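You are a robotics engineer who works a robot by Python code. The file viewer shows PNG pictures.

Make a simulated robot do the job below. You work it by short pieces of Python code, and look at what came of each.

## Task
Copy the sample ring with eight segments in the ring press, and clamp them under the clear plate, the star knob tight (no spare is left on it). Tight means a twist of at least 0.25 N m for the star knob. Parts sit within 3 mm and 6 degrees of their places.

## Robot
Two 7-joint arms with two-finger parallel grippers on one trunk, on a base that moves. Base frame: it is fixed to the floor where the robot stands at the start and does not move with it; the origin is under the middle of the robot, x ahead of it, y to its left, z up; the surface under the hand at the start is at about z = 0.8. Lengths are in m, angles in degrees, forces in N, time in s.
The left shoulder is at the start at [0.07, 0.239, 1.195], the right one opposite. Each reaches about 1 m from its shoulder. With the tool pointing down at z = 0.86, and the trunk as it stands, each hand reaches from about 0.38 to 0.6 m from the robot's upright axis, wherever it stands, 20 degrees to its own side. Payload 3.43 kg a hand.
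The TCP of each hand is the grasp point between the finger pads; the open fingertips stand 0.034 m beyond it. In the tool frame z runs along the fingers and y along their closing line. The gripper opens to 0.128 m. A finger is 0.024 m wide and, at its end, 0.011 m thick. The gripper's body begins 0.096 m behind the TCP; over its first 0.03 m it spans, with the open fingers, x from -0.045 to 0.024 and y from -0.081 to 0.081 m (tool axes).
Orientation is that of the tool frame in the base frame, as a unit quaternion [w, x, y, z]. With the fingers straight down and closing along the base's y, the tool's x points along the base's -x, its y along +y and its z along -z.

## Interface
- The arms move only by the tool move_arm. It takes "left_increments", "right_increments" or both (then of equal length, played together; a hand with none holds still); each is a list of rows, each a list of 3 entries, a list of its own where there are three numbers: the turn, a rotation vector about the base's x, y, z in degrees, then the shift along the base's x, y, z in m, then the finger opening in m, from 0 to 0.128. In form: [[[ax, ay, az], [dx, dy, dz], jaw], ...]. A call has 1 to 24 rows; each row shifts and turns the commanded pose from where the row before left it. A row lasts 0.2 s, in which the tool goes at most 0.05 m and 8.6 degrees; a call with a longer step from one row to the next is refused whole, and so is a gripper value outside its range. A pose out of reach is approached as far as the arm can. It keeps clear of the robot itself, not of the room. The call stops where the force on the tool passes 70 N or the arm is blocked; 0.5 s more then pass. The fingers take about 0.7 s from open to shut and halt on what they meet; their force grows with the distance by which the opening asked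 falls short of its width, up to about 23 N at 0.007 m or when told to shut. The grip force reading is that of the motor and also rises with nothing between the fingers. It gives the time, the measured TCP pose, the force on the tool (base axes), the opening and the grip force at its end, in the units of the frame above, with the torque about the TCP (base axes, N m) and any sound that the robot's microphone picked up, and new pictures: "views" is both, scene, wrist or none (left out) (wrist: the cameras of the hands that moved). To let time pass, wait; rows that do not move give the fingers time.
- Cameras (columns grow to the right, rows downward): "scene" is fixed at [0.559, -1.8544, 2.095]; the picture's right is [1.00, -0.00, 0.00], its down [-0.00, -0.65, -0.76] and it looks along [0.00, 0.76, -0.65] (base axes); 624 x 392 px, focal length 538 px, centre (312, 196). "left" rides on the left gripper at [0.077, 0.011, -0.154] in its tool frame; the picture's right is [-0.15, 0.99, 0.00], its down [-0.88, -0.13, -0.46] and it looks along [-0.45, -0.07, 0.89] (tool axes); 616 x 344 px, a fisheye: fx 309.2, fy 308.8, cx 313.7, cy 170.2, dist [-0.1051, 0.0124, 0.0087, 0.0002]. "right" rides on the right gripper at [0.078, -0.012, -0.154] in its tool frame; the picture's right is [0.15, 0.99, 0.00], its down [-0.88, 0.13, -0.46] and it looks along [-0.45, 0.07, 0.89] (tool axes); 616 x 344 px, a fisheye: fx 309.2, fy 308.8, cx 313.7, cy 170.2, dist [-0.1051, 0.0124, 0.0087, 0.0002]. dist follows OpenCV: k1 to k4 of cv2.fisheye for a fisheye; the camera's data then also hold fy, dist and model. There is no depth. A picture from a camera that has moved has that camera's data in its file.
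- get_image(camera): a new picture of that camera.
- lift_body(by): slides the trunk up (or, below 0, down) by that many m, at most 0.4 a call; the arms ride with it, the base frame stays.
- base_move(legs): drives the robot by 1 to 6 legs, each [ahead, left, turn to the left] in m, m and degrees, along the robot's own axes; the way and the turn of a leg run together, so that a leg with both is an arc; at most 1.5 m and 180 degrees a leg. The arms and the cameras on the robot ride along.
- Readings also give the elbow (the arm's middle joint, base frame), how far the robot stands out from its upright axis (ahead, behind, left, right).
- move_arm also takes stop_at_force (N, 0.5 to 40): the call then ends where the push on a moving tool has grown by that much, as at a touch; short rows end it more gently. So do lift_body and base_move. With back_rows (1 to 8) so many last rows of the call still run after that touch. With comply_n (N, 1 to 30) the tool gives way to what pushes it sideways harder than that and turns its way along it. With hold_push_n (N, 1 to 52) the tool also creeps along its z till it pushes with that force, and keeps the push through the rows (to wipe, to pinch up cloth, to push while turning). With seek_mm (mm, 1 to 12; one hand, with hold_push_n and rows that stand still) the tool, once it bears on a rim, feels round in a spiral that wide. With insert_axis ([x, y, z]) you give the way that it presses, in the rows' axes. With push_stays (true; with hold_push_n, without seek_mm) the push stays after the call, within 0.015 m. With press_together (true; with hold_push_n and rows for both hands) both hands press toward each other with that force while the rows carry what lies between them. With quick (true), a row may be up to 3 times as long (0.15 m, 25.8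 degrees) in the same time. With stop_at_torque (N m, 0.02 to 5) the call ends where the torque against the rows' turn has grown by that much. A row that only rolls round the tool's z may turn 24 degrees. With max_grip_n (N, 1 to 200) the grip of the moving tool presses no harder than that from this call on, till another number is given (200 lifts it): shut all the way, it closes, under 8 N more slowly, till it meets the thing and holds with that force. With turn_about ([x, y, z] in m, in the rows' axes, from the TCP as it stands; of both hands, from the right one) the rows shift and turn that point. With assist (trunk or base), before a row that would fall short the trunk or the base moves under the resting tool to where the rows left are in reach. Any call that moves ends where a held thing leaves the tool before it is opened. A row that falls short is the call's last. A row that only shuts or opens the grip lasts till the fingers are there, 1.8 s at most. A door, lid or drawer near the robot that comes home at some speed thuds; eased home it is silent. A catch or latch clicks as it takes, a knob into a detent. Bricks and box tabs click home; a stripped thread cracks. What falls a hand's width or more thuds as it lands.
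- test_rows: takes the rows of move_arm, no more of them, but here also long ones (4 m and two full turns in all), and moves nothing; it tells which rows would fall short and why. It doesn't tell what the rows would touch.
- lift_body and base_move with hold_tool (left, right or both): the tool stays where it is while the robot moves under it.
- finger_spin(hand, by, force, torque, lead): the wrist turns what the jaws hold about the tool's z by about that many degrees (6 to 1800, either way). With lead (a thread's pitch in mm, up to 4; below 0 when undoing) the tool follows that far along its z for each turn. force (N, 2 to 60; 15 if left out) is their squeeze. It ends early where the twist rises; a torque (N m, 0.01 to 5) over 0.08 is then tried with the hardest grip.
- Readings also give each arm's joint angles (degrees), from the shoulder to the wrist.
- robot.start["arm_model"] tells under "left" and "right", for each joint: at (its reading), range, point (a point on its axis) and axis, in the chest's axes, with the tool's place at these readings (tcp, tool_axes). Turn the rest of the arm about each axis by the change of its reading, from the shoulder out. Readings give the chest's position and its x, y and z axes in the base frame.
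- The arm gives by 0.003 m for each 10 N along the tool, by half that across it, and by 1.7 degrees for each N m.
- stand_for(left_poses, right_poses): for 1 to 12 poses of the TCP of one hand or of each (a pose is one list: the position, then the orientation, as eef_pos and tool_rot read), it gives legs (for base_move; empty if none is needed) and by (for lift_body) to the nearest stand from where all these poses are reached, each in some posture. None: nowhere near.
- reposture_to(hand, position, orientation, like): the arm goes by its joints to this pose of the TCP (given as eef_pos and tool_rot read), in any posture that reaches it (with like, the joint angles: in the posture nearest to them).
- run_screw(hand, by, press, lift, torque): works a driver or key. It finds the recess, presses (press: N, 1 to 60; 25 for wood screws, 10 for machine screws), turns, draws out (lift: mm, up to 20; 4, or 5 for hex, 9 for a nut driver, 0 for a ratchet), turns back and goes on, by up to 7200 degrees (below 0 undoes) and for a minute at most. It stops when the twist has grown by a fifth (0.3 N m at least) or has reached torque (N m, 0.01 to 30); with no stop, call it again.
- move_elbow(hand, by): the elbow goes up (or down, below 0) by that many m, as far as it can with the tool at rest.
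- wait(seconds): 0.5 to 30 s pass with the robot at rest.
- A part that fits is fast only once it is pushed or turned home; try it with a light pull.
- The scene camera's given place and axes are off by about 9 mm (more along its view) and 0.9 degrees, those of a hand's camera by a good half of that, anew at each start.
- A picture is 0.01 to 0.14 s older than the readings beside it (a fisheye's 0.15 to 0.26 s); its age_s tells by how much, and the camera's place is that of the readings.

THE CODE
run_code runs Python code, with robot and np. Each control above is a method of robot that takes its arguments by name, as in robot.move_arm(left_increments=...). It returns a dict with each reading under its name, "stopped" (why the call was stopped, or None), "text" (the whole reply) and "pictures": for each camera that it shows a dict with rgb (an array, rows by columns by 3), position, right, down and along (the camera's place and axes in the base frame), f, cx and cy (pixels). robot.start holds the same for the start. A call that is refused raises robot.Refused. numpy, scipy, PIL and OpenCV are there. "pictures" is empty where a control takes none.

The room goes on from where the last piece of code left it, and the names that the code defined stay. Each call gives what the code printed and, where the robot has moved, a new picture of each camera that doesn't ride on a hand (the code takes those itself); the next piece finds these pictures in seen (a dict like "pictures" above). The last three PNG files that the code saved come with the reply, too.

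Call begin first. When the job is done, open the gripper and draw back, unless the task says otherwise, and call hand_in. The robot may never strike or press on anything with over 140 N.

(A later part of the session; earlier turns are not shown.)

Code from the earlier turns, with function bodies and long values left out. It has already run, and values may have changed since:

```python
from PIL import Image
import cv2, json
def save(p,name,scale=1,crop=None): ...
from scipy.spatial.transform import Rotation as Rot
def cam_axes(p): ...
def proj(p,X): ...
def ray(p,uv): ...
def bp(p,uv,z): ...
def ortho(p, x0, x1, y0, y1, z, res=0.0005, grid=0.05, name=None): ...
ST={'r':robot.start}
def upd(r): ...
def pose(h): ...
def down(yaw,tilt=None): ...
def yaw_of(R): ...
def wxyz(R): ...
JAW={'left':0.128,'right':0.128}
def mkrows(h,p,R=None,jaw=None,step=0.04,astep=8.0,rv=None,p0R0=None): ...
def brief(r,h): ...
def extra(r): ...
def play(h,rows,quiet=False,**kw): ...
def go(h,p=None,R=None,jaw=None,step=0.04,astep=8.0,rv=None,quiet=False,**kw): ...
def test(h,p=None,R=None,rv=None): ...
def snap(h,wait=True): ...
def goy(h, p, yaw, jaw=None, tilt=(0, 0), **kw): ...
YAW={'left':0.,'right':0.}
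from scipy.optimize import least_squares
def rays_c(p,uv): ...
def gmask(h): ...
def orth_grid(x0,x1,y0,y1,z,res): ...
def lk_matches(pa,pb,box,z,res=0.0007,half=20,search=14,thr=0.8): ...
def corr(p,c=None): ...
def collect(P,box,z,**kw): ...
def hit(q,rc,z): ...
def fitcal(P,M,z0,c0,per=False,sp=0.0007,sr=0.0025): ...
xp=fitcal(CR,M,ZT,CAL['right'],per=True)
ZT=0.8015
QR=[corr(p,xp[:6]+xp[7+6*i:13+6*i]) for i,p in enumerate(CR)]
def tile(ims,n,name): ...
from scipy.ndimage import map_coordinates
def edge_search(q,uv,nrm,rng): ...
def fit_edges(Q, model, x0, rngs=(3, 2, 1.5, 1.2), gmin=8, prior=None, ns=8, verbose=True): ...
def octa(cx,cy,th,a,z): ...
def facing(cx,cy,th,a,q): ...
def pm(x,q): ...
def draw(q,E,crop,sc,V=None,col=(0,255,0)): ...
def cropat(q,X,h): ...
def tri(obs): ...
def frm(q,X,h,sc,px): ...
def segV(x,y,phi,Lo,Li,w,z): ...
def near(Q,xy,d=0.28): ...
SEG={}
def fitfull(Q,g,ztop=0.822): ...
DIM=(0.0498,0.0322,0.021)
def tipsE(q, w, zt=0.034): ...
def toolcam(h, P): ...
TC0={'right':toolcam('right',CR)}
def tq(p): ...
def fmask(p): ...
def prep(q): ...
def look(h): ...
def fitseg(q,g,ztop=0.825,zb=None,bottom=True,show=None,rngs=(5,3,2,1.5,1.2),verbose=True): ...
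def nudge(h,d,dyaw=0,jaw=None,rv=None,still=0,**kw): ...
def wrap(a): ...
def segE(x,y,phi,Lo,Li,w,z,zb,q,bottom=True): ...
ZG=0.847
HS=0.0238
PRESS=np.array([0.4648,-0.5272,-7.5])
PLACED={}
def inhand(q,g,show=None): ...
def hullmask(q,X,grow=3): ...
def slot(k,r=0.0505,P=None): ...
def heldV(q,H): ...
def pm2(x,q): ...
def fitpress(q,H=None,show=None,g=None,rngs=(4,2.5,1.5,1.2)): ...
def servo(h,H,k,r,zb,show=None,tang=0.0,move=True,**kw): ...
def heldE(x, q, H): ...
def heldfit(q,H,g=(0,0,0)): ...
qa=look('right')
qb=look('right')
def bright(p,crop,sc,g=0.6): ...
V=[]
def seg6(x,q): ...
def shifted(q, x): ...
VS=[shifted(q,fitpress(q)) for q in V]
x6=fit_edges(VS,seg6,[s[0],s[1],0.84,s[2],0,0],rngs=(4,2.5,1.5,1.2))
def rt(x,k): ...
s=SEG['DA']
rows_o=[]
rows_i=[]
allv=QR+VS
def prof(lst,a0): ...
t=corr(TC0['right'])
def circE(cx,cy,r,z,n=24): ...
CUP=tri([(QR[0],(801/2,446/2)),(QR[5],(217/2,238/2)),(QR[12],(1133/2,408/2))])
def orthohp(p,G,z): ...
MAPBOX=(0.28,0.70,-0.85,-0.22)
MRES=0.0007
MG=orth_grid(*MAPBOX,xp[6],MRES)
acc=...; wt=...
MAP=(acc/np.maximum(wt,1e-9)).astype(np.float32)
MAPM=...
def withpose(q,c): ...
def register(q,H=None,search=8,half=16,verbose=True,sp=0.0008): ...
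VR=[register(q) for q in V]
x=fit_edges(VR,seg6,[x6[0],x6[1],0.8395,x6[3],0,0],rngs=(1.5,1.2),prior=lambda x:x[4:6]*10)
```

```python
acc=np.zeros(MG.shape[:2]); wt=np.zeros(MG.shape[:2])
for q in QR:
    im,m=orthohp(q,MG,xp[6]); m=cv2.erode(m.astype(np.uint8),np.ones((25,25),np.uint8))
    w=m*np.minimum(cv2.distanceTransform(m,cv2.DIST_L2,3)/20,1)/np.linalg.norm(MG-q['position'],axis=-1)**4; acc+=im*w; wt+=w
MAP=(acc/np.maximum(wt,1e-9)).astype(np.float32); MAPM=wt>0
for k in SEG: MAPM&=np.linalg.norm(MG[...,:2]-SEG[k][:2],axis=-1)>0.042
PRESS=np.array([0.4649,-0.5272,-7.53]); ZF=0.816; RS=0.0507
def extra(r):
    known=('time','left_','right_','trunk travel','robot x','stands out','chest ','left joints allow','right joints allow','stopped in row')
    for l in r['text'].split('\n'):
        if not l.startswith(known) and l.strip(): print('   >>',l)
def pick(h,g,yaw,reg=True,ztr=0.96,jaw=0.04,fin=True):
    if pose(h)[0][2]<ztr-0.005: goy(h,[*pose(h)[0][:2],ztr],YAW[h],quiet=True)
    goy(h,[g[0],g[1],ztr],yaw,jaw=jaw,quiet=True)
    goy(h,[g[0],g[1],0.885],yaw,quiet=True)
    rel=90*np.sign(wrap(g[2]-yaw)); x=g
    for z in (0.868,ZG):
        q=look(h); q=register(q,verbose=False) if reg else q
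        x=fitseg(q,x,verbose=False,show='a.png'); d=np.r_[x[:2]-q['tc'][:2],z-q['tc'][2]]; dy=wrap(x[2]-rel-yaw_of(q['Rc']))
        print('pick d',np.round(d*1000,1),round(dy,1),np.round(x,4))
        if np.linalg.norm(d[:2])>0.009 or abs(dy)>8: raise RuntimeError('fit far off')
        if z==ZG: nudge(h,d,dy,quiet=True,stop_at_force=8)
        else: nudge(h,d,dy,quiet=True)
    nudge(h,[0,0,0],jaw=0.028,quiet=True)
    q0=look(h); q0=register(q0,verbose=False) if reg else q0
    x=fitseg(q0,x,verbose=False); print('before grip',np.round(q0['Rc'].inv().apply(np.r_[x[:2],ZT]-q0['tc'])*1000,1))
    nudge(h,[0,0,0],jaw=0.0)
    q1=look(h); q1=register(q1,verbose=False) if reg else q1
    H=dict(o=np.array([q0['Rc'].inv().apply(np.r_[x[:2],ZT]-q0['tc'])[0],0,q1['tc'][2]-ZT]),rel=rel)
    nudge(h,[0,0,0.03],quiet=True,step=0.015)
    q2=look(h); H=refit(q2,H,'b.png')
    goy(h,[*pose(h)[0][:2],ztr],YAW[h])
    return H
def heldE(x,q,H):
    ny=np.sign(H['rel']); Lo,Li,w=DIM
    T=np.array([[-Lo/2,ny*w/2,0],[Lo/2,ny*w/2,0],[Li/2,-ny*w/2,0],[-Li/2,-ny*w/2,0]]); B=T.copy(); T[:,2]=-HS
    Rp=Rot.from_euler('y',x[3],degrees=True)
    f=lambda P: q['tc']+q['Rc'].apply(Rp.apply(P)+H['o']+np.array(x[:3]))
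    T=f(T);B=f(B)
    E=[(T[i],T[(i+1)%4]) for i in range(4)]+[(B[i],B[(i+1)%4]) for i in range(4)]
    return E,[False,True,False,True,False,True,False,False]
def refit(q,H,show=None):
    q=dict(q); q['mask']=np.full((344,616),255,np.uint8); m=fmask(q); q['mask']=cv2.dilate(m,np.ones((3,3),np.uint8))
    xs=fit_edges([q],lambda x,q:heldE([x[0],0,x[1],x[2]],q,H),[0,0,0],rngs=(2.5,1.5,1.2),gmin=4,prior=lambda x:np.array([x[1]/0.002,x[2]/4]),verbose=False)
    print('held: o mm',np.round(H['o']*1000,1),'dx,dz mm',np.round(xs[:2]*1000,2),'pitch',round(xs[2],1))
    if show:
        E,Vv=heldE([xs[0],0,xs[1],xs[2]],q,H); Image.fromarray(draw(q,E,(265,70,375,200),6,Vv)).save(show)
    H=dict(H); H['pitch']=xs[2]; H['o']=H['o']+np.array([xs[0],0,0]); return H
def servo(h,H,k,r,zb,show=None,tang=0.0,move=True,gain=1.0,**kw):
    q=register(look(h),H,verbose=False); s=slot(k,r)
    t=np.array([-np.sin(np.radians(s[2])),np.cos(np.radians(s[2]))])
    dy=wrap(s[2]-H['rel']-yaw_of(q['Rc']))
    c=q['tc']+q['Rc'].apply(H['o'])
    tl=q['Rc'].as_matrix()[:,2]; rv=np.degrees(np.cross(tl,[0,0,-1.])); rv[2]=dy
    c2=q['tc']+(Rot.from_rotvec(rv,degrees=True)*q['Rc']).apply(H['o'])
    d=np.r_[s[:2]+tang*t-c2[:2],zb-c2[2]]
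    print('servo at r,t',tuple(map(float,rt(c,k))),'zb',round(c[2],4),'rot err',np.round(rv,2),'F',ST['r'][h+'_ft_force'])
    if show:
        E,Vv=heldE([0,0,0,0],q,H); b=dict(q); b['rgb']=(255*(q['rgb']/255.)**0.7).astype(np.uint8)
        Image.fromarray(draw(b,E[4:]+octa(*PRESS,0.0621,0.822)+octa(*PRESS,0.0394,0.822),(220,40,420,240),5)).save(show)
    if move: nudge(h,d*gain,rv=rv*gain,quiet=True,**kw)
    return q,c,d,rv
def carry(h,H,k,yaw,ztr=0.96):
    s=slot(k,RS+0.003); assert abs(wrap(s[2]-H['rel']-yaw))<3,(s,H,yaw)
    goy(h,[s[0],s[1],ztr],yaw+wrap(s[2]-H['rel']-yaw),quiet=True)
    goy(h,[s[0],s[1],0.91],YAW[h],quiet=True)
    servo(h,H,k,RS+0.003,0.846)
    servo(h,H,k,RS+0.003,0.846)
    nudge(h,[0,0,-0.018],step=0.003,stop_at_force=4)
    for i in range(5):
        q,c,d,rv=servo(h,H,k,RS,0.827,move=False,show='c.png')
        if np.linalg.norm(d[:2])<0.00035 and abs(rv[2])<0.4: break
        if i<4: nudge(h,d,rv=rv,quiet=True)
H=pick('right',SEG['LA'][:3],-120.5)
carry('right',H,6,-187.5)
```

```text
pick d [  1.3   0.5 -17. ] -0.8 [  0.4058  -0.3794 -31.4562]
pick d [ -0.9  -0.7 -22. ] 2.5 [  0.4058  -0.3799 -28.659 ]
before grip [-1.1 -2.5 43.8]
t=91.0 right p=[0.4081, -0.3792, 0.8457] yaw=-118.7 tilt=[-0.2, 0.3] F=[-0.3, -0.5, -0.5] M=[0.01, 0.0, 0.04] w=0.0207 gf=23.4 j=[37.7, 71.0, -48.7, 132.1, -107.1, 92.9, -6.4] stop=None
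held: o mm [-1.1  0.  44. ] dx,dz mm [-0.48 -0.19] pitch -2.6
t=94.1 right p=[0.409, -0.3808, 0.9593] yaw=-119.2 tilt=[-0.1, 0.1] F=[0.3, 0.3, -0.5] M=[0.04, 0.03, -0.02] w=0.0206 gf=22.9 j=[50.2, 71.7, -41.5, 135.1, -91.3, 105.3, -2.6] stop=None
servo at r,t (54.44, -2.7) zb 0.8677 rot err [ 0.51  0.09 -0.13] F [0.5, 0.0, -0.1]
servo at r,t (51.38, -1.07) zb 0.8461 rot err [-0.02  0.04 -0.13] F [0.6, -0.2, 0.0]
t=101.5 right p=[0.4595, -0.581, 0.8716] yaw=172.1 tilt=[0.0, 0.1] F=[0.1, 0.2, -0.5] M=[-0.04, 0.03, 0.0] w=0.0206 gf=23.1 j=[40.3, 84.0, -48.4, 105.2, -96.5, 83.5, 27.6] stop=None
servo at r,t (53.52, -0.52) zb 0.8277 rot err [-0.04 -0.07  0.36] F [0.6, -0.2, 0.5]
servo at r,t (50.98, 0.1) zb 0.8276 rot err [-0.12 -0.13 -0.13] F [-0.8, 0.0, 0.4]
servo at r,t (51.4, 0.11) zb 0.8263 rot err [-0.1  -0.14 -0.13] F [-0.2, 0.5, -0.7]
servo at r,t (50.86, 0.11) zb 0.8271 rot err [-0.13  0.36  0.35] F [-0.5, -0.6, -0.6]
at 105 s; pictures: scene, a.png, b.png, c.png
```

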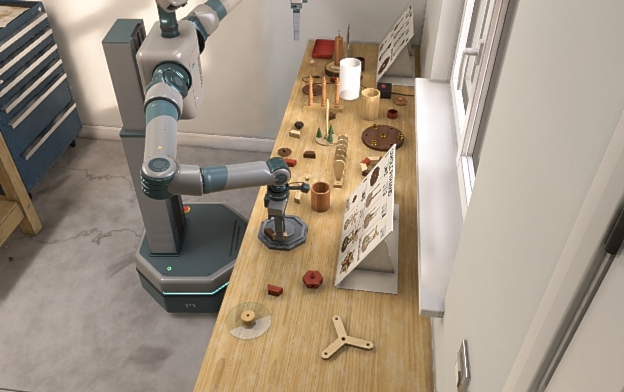

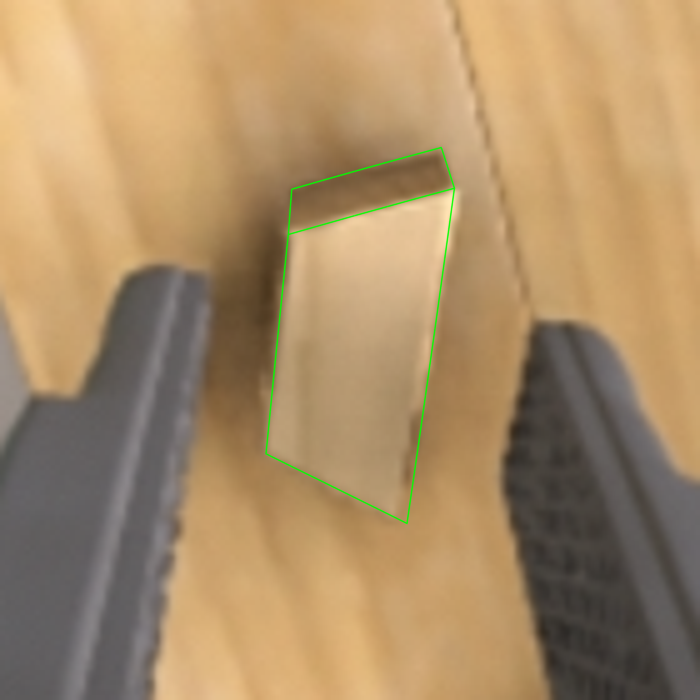

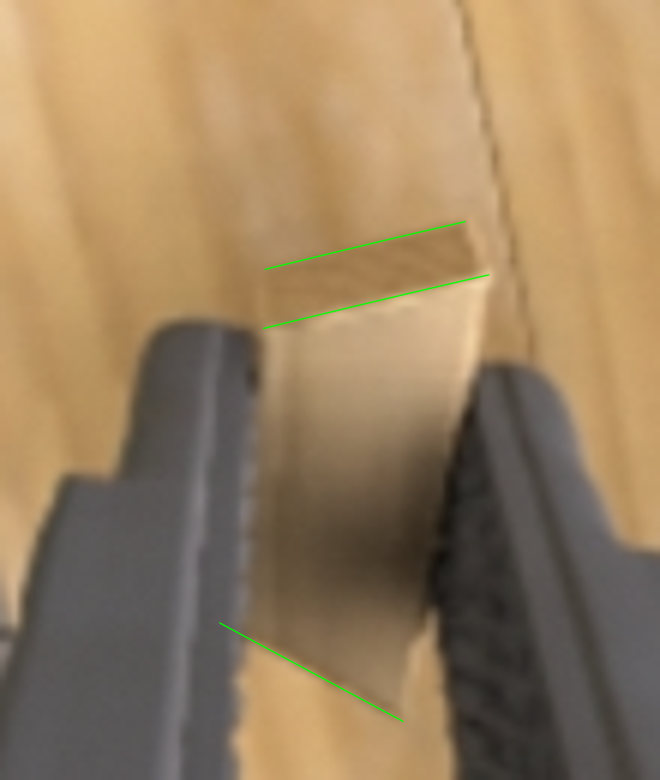

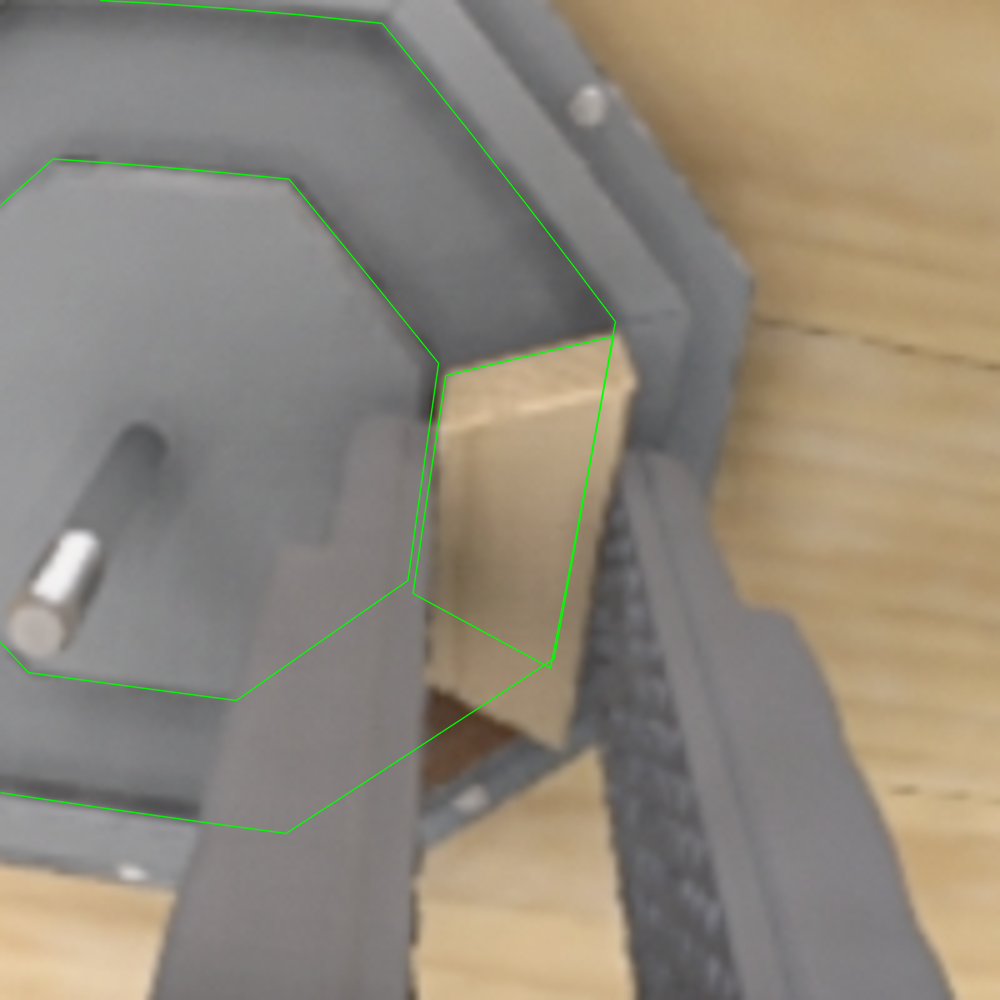

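```python
def lower(h,H,k):
    q,c,d,rv=servo(h,H,k,RS,0.8215,move=False)
    nudge(h,[d[0],d[1],d[2]],step=0.001,stop_at_force=3,quiet=True)
    q,c,d,rv=servo(h,H,k,RS,ZF,move=False); refit(q,H)
    nudge(h,[d[0]*0.7,d[1]*0.7,d[2]-0.003],step=0.001,stop_at_force=3)
    q,c,d,rv=servo(h,H,k,RS,ZF,move=False,show='c.png'); H2=refit(q,H,'b.png')
    return c,H2
c,H2=lower('right',H,6)
```

```text
servo at r,t (50.91, 0.0) zb 0.8271 rot err [-0.11  0.33  0.36] F [-0.4, -0.4, -0.7]
servo at r,t (48.75, -0.16) zb 0.8229 rot err [-0.13  0.28  0.36] F [0.1, 0.6, 0.7]
held: o mm [-1.6  0.  44. ] dx,dz mm [0.51 0.12] pitch 1.3
t=110.0 right p=[0.4596, -0.5781, 0.8585] yaw=172.1 tilt=[0.4, 0.1] F=[0.4, -0.8, 0.2] M=[-0.06, -0.06, 0.01] w=0.0206 gf=23.4 j=[39.2, 83.7, -48.9, 105.6, -97.5, 81.6, 28.4] stop=stopped in row 9 (right hand): the force on the tool changed by as much as was asked; the commanded pose now lies on the row's line, as far along as the tool got
servo at r,t (49.85, -0.4) zb 0.8155 rot err [-0.    0.39  0.37] F [-0.2, -2.0, 0.7]
held: o mm [-1.6  0.  44. ] dx,dz mm [ 0.4  -1.13] pitch -2.7
at 111 s; pictures: scene, c.png, b.png
```

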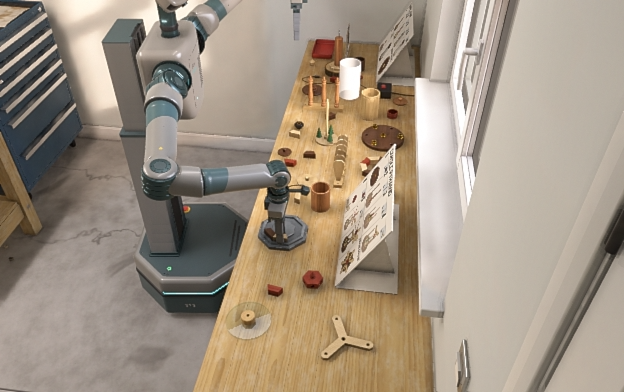

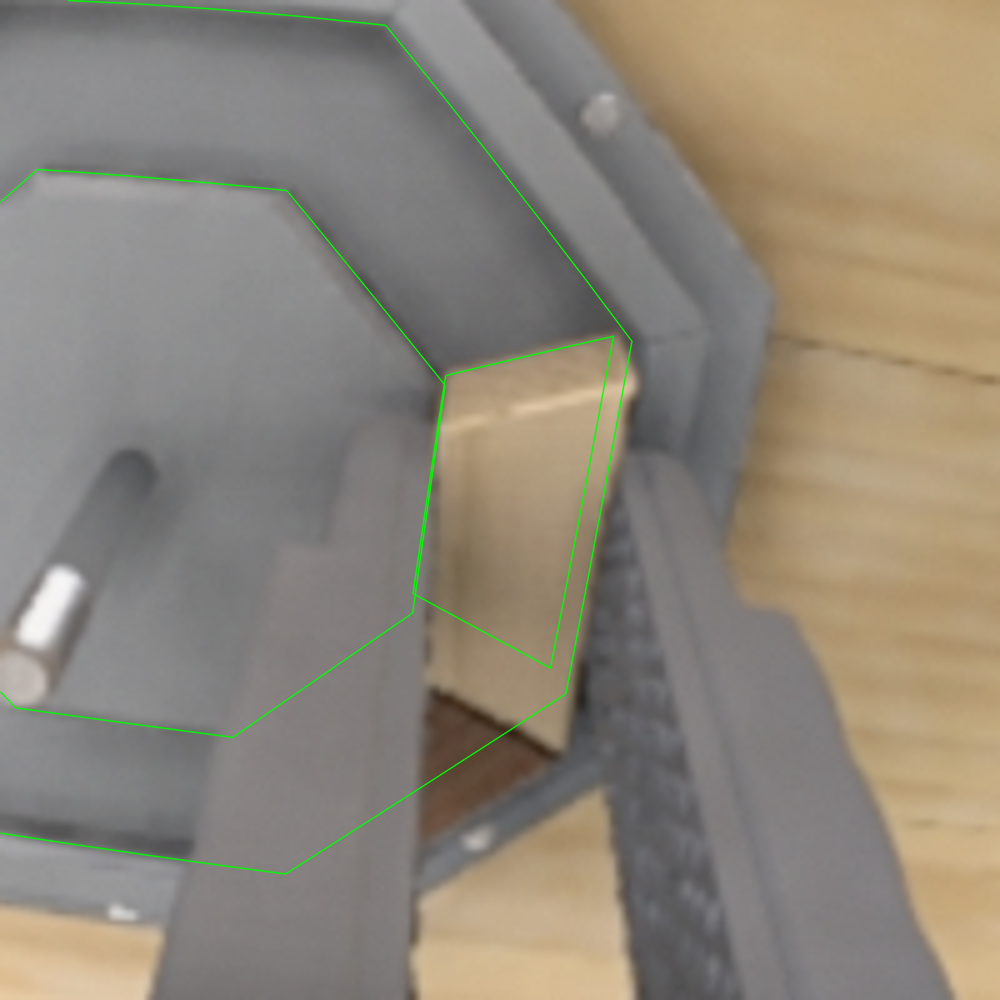

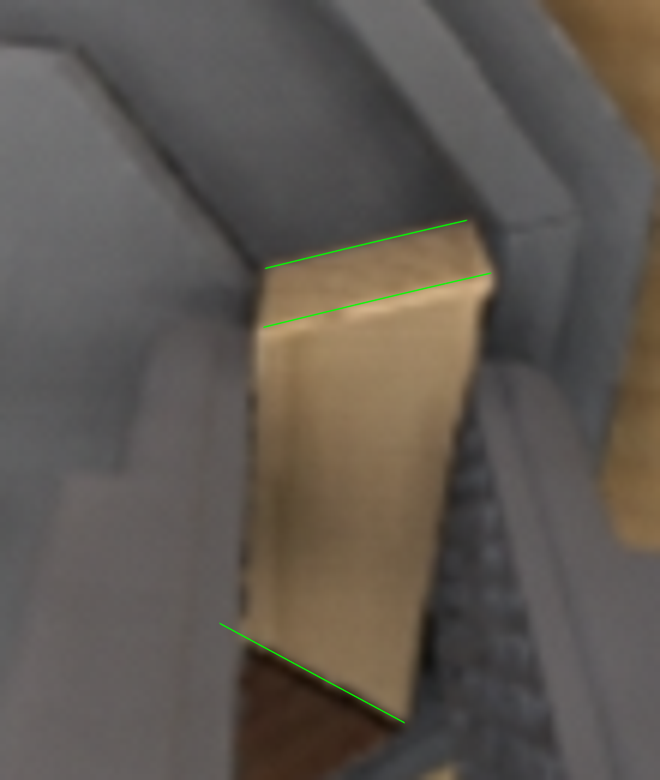

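```python
def release(h,k,name,ztr=0.96):
    nudge(h,[0,0,0],jaw=0.029,quiet=True)
    nudge(h,[0,0,0.03],step=0.01,quiet=True); PLACED[k]=name
    nudge(h,[0,0,0.03],jaw=0.045,quiet=True)
    goy(h,[*pose(h)[0][:2],ztr],YAW[h],quiet=True)
def carry(h,H,k,yaw,ztr=0.96):
    s=slot(k,RS+0.003); assert abs(wrap(s[2]-H['rel']-yaw))<3,(s,H,yaw)
    goy(h,[s[0],s[1],ztr],yaw+wrap(s[2]-H['rel']-yaw),quiet=True)
    goy(h,[s[0],s[1],0.91],YAW[h],quiet=True)
    servo(h,H,k,RS+0.003,0.851)
    servo(h,H,k,RS+0.003,0.846)
    q,c,d,rv=servo(h,H,k,RS+0.003,0.832,move=False)
    r=nudge(h,d,rv=rv,step=0.003,stop_at_force=4,quiet=True)
    if r['stopped']: raise RuntimeError('touched')
    for i in range(5):
        q,c,d,rv=servo(h,H,k,RS,0.827,move=False,show='c.png')
        if np.linalg.norm(d[:2])<0.0005 and abs(rv[2])<0.5 and c[2]<0.829: break
        d[2]=-0.002 if c[2]>0.828 else (-0.001 if c[2]>0.826 else 0)
        if i<4: nudge(h,d,rv=rv,quiet=True)
release('right',6,'L')
print(SEG['RA'])
H=pick('right',SEG['RA'][:3],SEG['RA'][2]-90)
carry('right',H,7,-142.5)
```

```text
[ 4.48236677e-01 -7.89922983e-01  7.25766733e+01  5.01024219e-02
  3.14237834e-02  2.07508291e-02  8.24934238e-01]
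   >> right hand out of reach, approached as far as the arm can: row 22 (row 22: joint 7 at its end (1 is at the shoulder); short by 0.007 m and 5.0 degrees)
   >> right hand out of reach, approached as far as the arm can: row 1 (row 1: joint 7 at its end (1 is at the shoulder); short by 0.031 m and 2.0 degrees)
pick d [  0.8  -8.3 -85.1] 4.0 [ 0.4484 -0.7898 71.7335]
   >> right hand out of reach, approached as far as the arm can: row 2 (row 2: joint 7 at its end (1 is at the shoulder); short by 0.017 m and 1.0 degrees)
pick d [  0.3  -9.3 -89.6] 4.4 [ 0.4484 -0.7899 72.6114]
Traceback (most recent call last):
  File "code28", line 23, in <module>
    H=pick('right',SEG['RA'][:3],SEG['RA'][2]-90)
  File "code26", line 22, in pick
    if np.linalg.norm(d[:2])>0.009 or abs(dy)>8: raise RuntimeError('fit far off')
                                                 ^^^^^^^^^^^^^^^^^^^^^^^^^^^^^^^^^
RuntimeError: fit far off
at 123 s; pictures: scene, a.png
```

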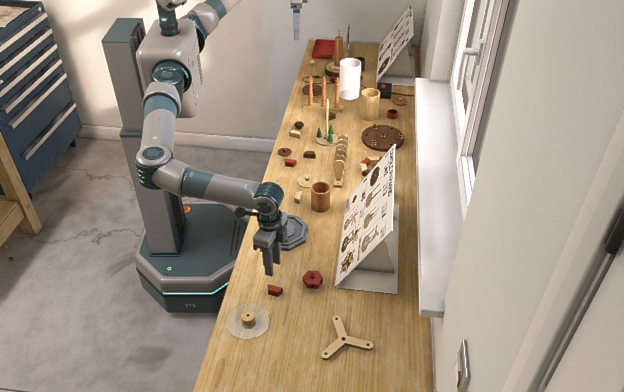

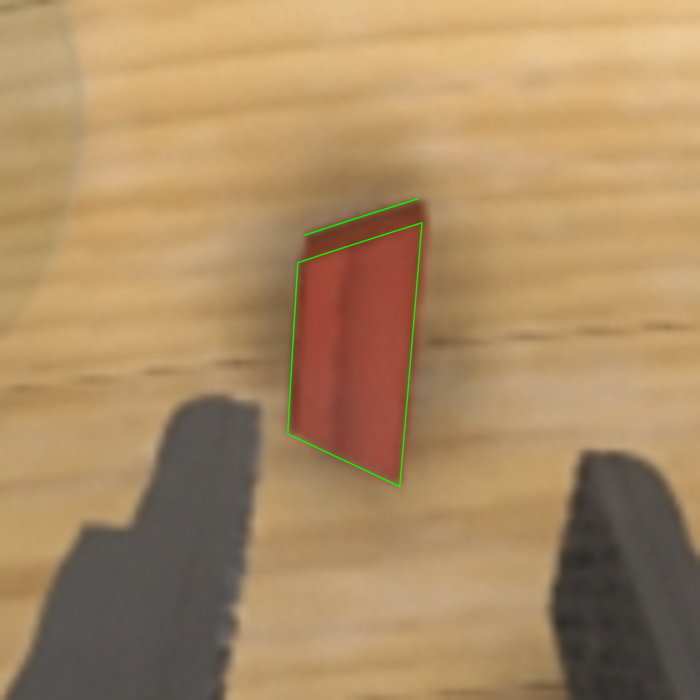

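```python
YAW['right']=yaw_of(pose('right')[1]); print(YAW,pose('right')[0])
goy('right',[0.448,-0.76,0.97],-45)
print(SEG['LB'])
goy('right',[0.51,-0.35,0.96],-98,dry=True)
```

```text
{'left': 0.0, 'right': np.float64(-21.788897637271976)} [ 0.4491 -0.7801  0.9372]
t=124.3 right p=[0.4464, -0.763, 0.9674] yaw=-44.9 tilt=[0.3, 0.1] F=[0.1, -0.2, -0.3] M=[0.0, -0.03, 0.03] w=0.0398 gf=0.1 j=[80.6, 88.0, -78.3, 77.3, -90.7, 91.6, -145.8] stop=None
[ 0.51036677 -0.35151365 -7.95456685  0.04925628  0.03223448  0.02076122
  0.82534906]
every row is in reach
at 124 s; pictures: scene
```

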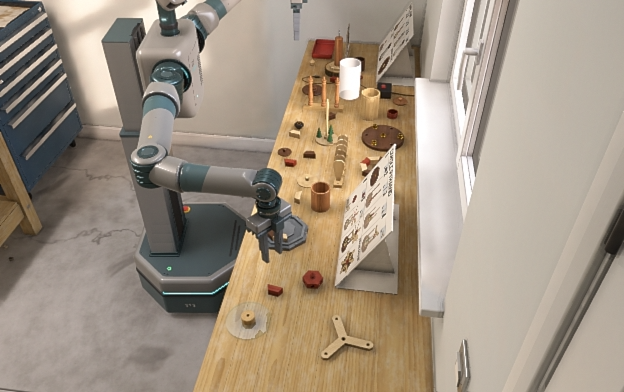

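```python
def play(h,rows,quiet=False,**kw):
    for i in range(0,len(rows),24):
        r=upd(robot.move_arm(**{h+'_increments':rows[i:i+24]},**kw))
        JAW[h]=rows[min(i+23,len(rows)-1)][2]
        extra(r)
        if 'out of reach' in r['text']:
            brief(r,h); y=yaw_of(pose(h)[1]); print('yaw now',y); raise RuntimeError('out of reach')
        if r['stopped']: break
    if not quiet or r['stopped']: brief(r,h)
    return r
H=pick('right',SEG['LB'][:3],-98,jaw=0.038)
carry('right',H,4,-277.5)
```

```text
pick d [  2.    0.7 -17.5] -0.6 [ 0.5111 -0.3507 -8.5404]
pick d [ -0.7  -0.6 -22.5] 2.3 [ 0.5112 -0.3505 -6.08  ]
before grip [ 0.4 -1.  45.4]
t=133.5 right p=[0.5128, -0.352, 0.8454] yaw=-96.6 tilt=[-0.2, -0.1] F=[0.0, 0.3, 0.3] M=[0.03, -0.02, 0.05] w=0.0208 gf=22.9 j=[71.9, 62.1, -85.7, 115.9, -102.8, 83.2, -29.2] stop=None
held: o mm [ 0.4  0.  45.4] dx,dz mm [-0.34 -0.25] pitch -0.6
t=136.7 right p=[0.5121, -0.3519, 0.9616] yaw=-96.6 tilt=[0.2, -0.0] F=[-0.3, 0.7, -0.1] M=[0.0, -0.02, -0.03] w=0.0208 gf=23.2 j=[81.9, 63.3, -79.3, 118.8, -91.9, 94.5, -28.3] stop=None
servo at r,t (53.33, 0.46) zb 0.8663 rot err [ 0.07  0.2  -0.22] F [-0.8, 0.4, -0.3]
servo at r,t (53.01, 0.5) zb 0.8496 rot err [0.07 0.13 0.33] F [-0.8, 0.3, -0.6]
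servo at r,t (53.61, -0.95) zb 0.8454 rot err [ 0.03  0.11 -0.2 ] F [0.0, 0.6, -0.7]
servo at r,t (54.65, -0.99) zb 0.8306 rot err [ 0.05  0.05 -0.18] F [0.0, -0.1, -0.8]
servo at r,t (50.0, -0.54) zb 0.8286 rot err [ 0.03 -0.49  0.33] F [-0.3, -1.2, 0.2]
servo at r,t (50.92, 0.06) zb 0.8266 rot err [-0.01 -0.11 -0.19] F [0.0, -0.4, -0.2]
at 150 s; pictures: scene, a.png, b.png, c.png
```

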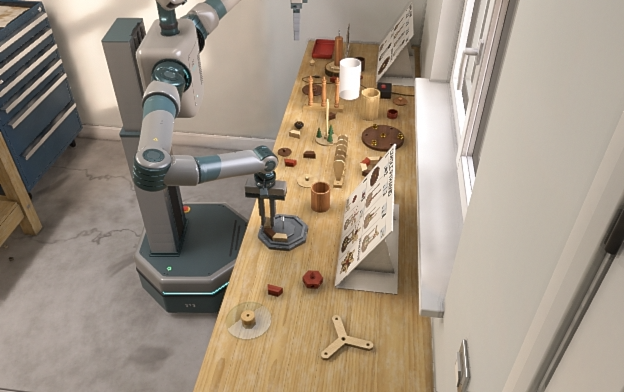

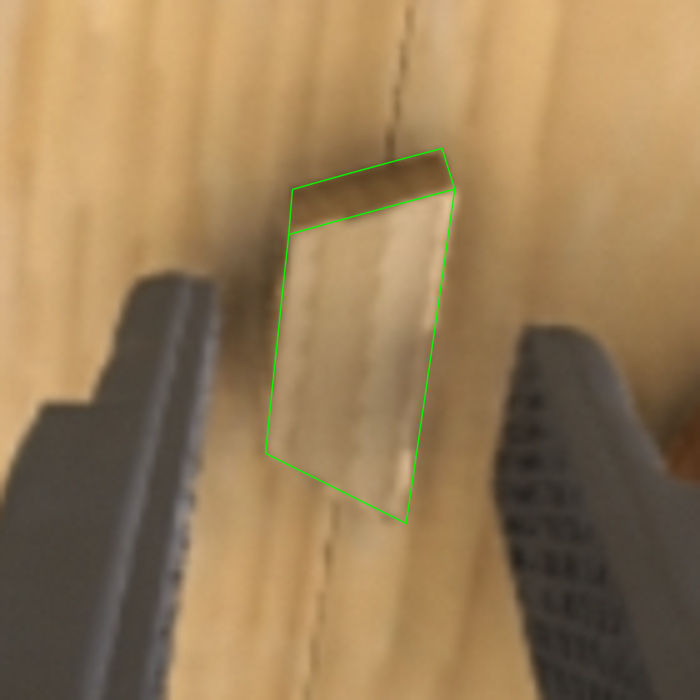

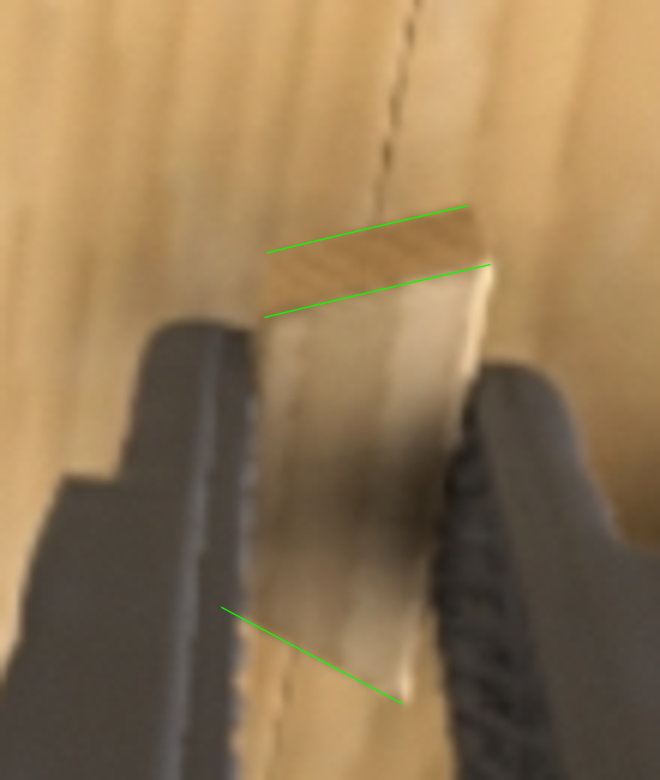

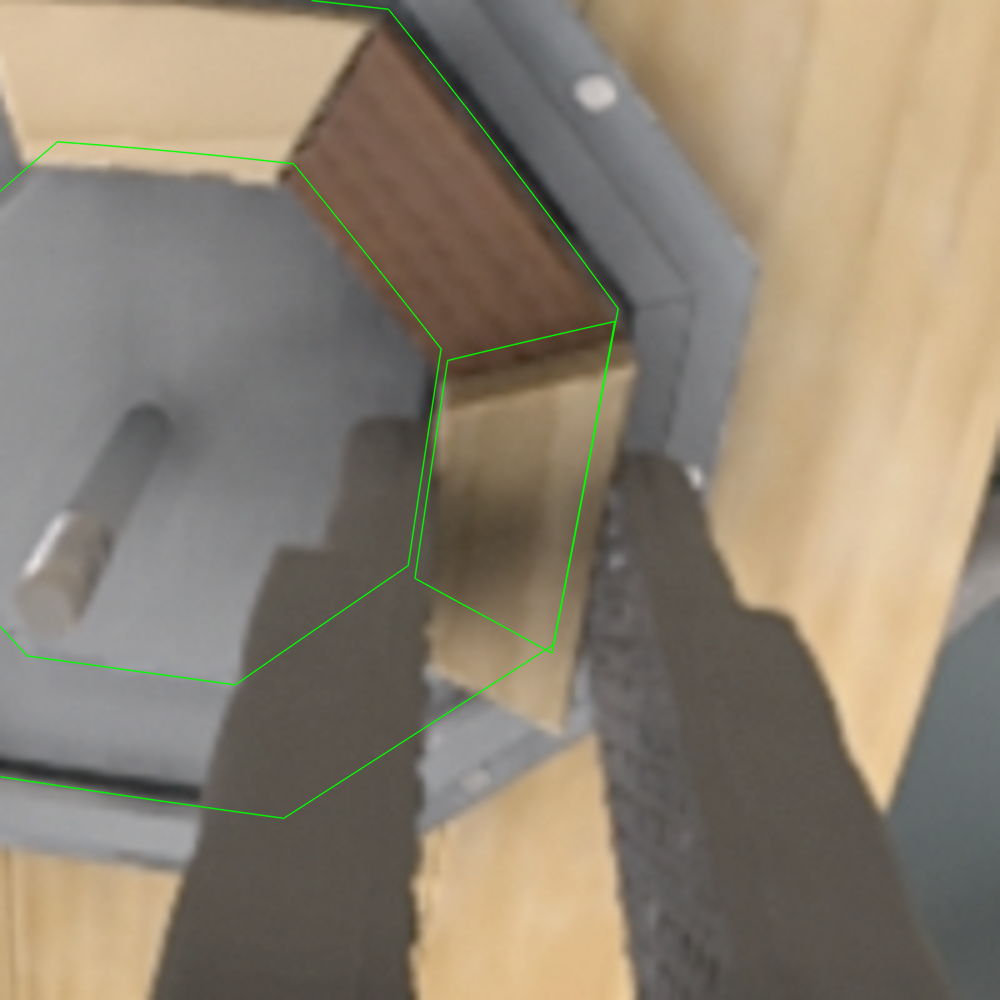

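```python
c,H2=lower('right',H,4)
assert c[2]<ZF+0.0012 and abs(H2['pitch'])<4.5
release('right',4,'L')
H=pick('right',SEG['RA'][:3],SEG['RA'][2]+90-360)
carry('right',H,3,-142.5)
```

```text
servo at r,t (50.91, 0.01) zb 0.8266 rot err [-0.01 -0.1  -0.18] F [0.4, -0.4, -0.8]
servo at r,t (52.36, 0.52) zb 0.8219 rot err [-0.01 -0.05 -0.17] F [0.5, -0.7, 0.0]
held: o mm [ 0.1  0.  45.4] dx,dz mm [-0.75 -0.24] pitch -3.0
t=154.4 right p=[0.4159, -0.5187, 0.8592] yaw=82.6 tilt=[-0.3, 0.0] F=[0.2, -0.8, 0.3] M=[-0.01, 0.02, -0.01] w=0.0208 gf=23.1 j=[69.0, 87.4, -84.9, 118.7, -98.6, 76.6, 129.6] stop=None
servo at r,t (50.93, -0.8) zb 0.8145 rot err [ 0.05  0.01 -0.19] F [-0.5, 0.3, 2.6]
held: o mm [ 0.1  0.  45.4] dx,dz mm [-0.72 -0.09] pitch -2.4
pick d [  0.4   0.9 -16.2] -0.6 [ 0.4479 -0.7895 71.8017]
pick d [ -1.6  -0.  -21.4] -0.0 [ 0.4479 -0.7895 71.8742]
before grip [-0.7  1.4 47.4]
t=167.8 right p=[0.4485, -0.7901, 0.8478] yaw=161.9 tilt=[-0.2, 0.0] F=[1.0, -1.1, 1.5] M=[-0.03, 0.0, 0.01] w=0.0206 gf=23.1 j=[62.9, 83.8, -76.8, 67.4, -87.3, 76.2, 1.0] stop=None
held: o mm [-0.7  0.  47.4] dx,dz mm [-0.47  0.79] pitch 0.3
t=170.9 right p=[0.4501, -0.7881, 0.958] yaw=162.1 tilt=[-0.1, 0.1] F=[-0.4, -0.8, -0.7] M=[-0.03, 0.01, -0.08] w=0.0206 gf=23.2 j=[71.6, 85.7, -68.9, 70.2, -92.1, 92.2, 2.2] stop=None
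servo at r,t (53.72, 2.69) zb 0.8625 rot err [0.06 0.17 0.27] F [0.1, 0.6, -0.7]
servo at r,t (54.3, -0.0) zb 0.8519 rot err [0.06 0.2  0.25] F [0.0, 0.0, -0.9]
servo at r,t (53.42, -0.32) zb 0.8464 rot err [ 0.03  0.13 -0.25] F [0.1, -0.4, -0.1]
servo at r,t (54.71, 0.93) zb 0.8326 rot err [-0.53 -0.42 -0.25] F [-0.3, 0.2, -0.4]
servo at r,t (50.95, 0.89) zb 0.8304 rot err [-0.04  0.03  0.25] F [-0.7, -0.5, 0.5]
servo at r,t (50.22, -1.08) zb 0.8283 rot err [ 0.42 -0.05 -0.27] F [-0.4, -0.1, -0.7]
servo at r,t (50.72, -0.14) zb 0.8262 rot err [-0.08 -0.11  0.24] F [-0.7, 0.1, -0.2]
at 183 s; pictures: scene, a.png, b.png, c.png
```

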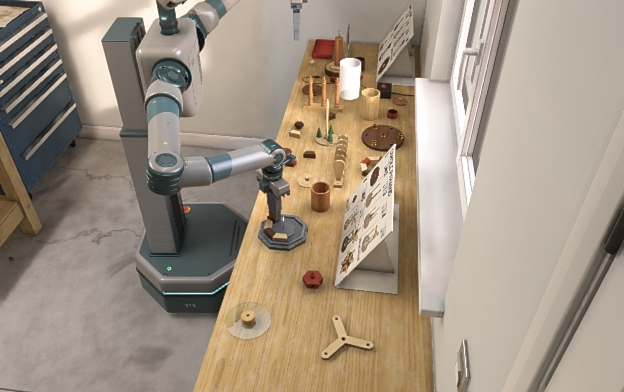

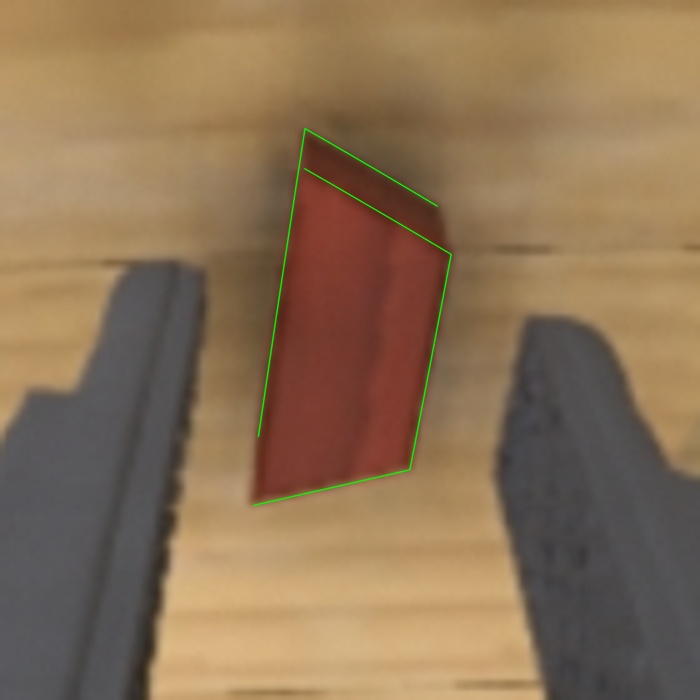

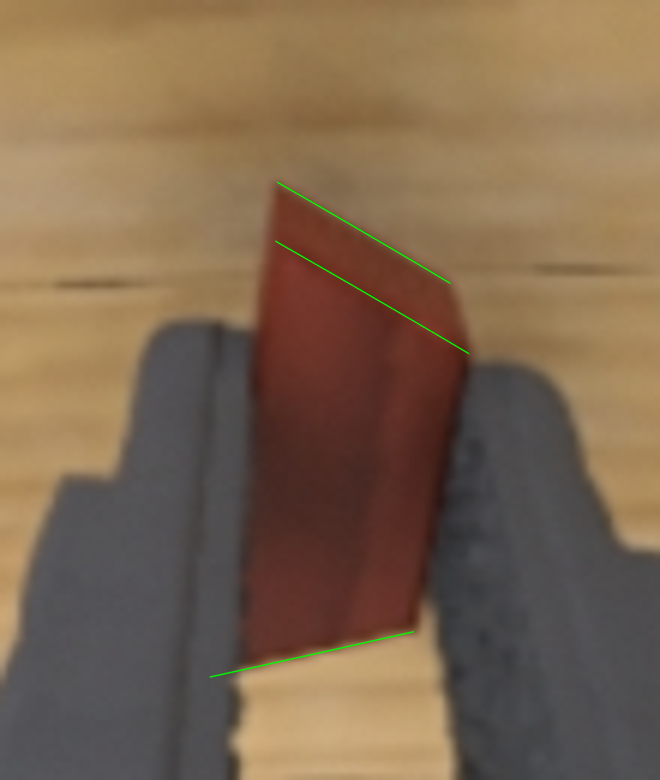

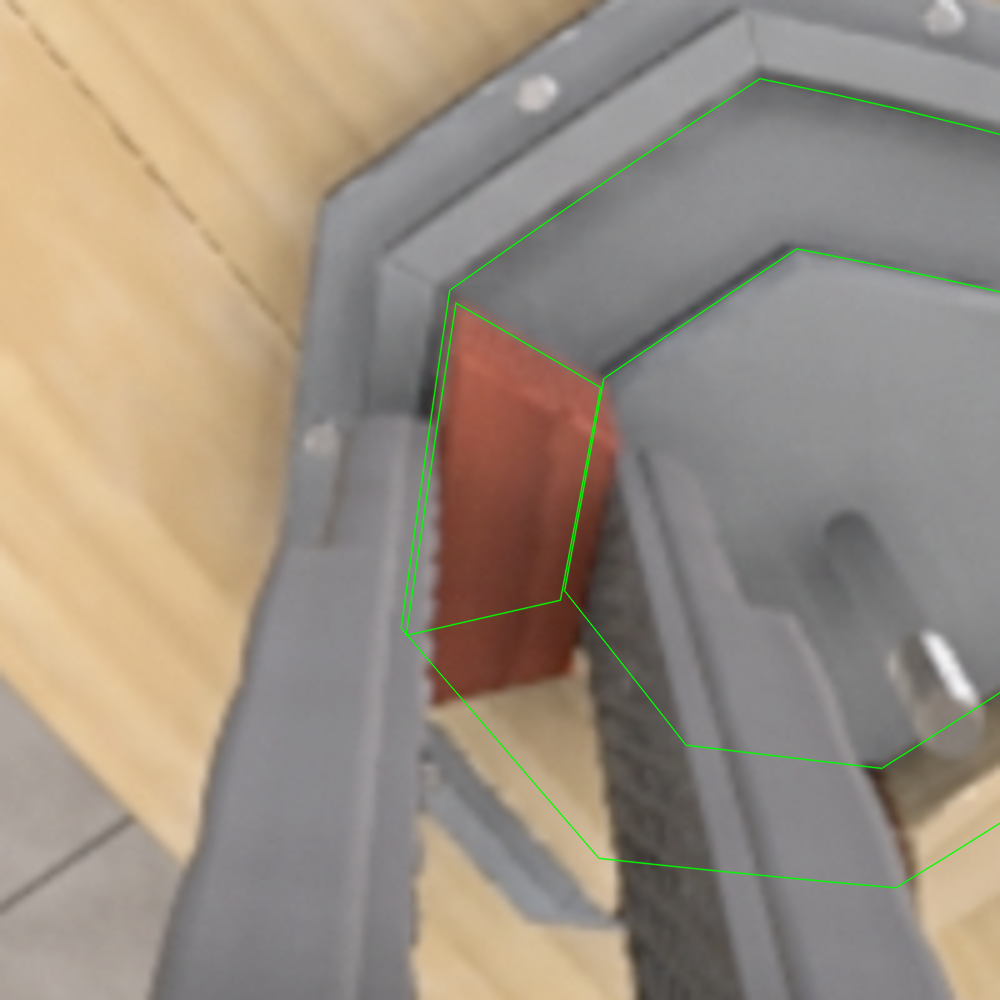

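```python
c,H2=lower('right',H,3)
assert c[2]<ZF+0.0012 and abs(H2['pitch'])<4.5
release('right',3,'R',1.0)
goy('right',[0.47,-0.15,1.0],-90,jaw=0.128); W=[look('right')]
goy('right',[0.47,-0.10,1.0],-20); W.append(look('right'))
goy('right',[0.47,0.07,1.02],-20,dry=True)
save(W[0],'a.png',2); save(W[1],'b.png',2)
ortho(W[1],0.38,0.7,-0.25,0.25,0.825,0.0004,0.02,'c.png');
```

```text
servo at r,t (50.78, -0.16) zb 0.8262 rot err [-0.07 -0.12  0.24] F [-0.3, 0.1, -0.1]
servo at r,t (50.29, 0.54) zb 0.8232 rot err [-0.09 -0.11  0.24] F [0.5, 0.5, 0.5]
held: o mm [-1.2  0.  47.4] dx,dz mm [0.23 0.94] pitch 2.1
t=186.6 right p=[0.4349, -0.4867, 0.8664] yaw=-142.7 tilt=[-0.2, 0.2] F=[-0.3, 1.1, -0.5] M=[0.03, 0.0, -0.02] w=0.0206 gf=22.8 j=[57.8, 82.7, -70.5, 119.4, -99.5, 81.0, -0.5] stop=stopped in row 5 (right hand): the force on the tool changed by as much as was asked; the commanded pose now lies on the row's line, as far along as the tool got
servo at r,t (50.03, 1.22) zb 0.8207 rot err [-0.14 -0.15  0.24] F [-0.6, 1.1, -0.3]
held: o mm [-1.2  0.  47.4] dx,dz mm [0.23 0.95] pitch 2.0
Traceback (most recent call last):
  File "code32", line 3, in <module>
    assert c[2]<ZF+0.0012 and abs(H2['pitch'])<4.5
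           ^^^^^^^^^^^^^^^^^^^^^^^^^^^^^^^^^^^^^^^
AssertionError
at 187 s; pictures: scene, c.png, b.png
```

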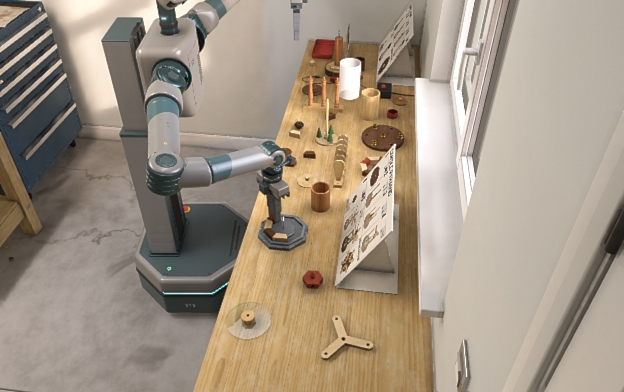

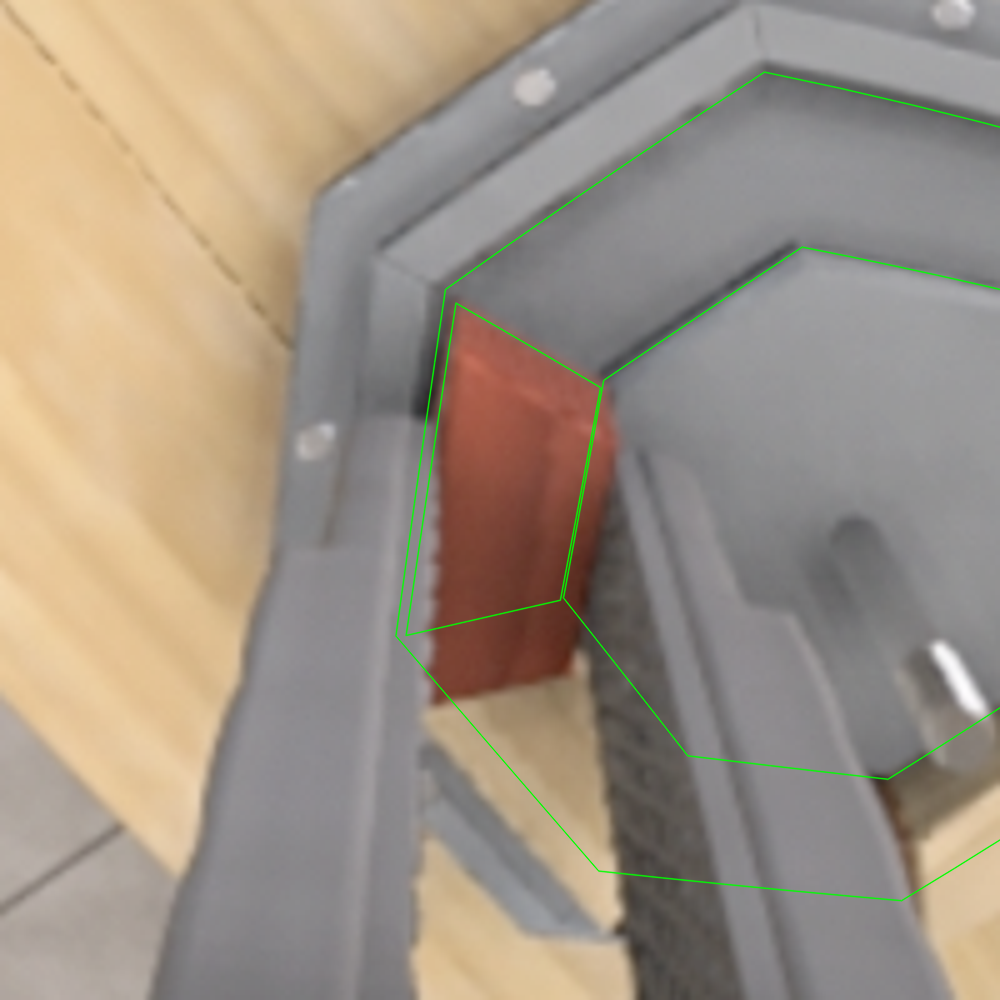

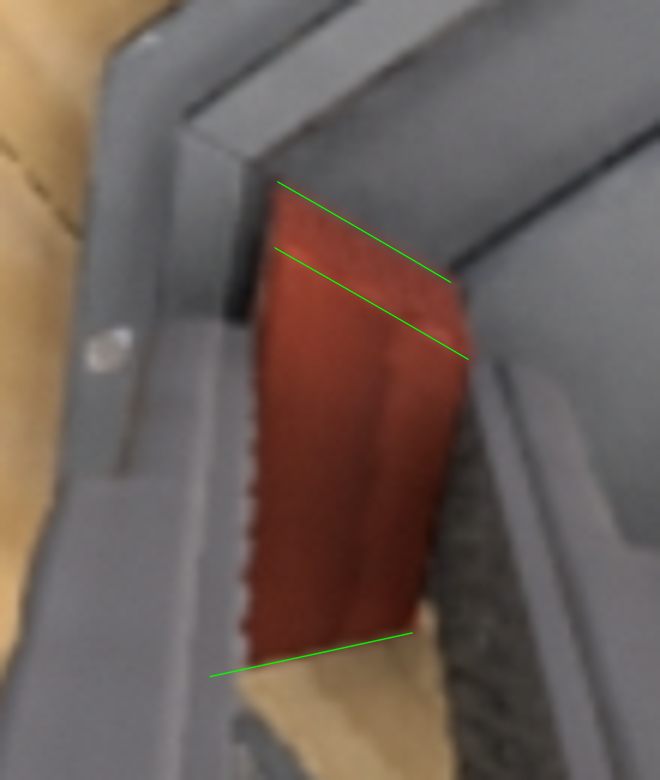

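```python
def lower(h,H,k,n=4):
    for i in range(n):
        q,c,d,rv=servo(h,H,k,RS,ZF,move=False)
        if c[2]<ZF+0.0008 and i>0: break
        dz=0.8215-c[2] if c[2]>0.8245 else ZF-c[2]-0.0025
        if np.linalg.norm(d[:2])>0.0008: nudge(h,[d[0]*0.8,d[1]*0.8,0],quiet=True); d=d*0
        nudge(h,[d[0]*0.8,d[1]*0.8,dz],step=0.001,stop_at_force=4,quiet=True)
    q,c,d,rv=servo(h,H,k,RS,ZF,move=False,show='c.png'); H2=refit(q,H,'b.png')
    return c,H2
c,H2=lower('right',H,3,2)
```

```text
servo at r,t (49.84, 1.3) zb 0.8208 rot err [-0.18  0.3   0.23] F [-0.2, 0.3, -0.1]
t=189.5 right p=[0.4349, -0.4851, 0.8672] yaw=-142.8 tilt=[0.2, 0.1] F=[-0.4, -1.2, -0.6] M=[-0.1, 0.0, -0.02] w=0.0206 gf=22.8 j=[57.6, 82.6, -70.4, 119.9, -100.1, 80.8, 0.2] stop=stopped in row 4 (right hand): the force on the tool changed by as much as was asked; the commanded pose now lies on the row's line, as far along as the tool got
servo at r,t (50.93, -0.27) zb 0.8197 rot err [0.04 0.27 0.28] F [0.3, -1.4, -0.7]
servo at r,t (51.33, -0.1) zb 0.8151 rot err [0.09 0.3  0.27] F [0.9, -1.3, 3.0]
held: o mm [-1.2  0.  47.4] dx,dz mm [0.18 0.06] pitch -1.2
at 192 s; pictures: scene, c.png, b.png
```

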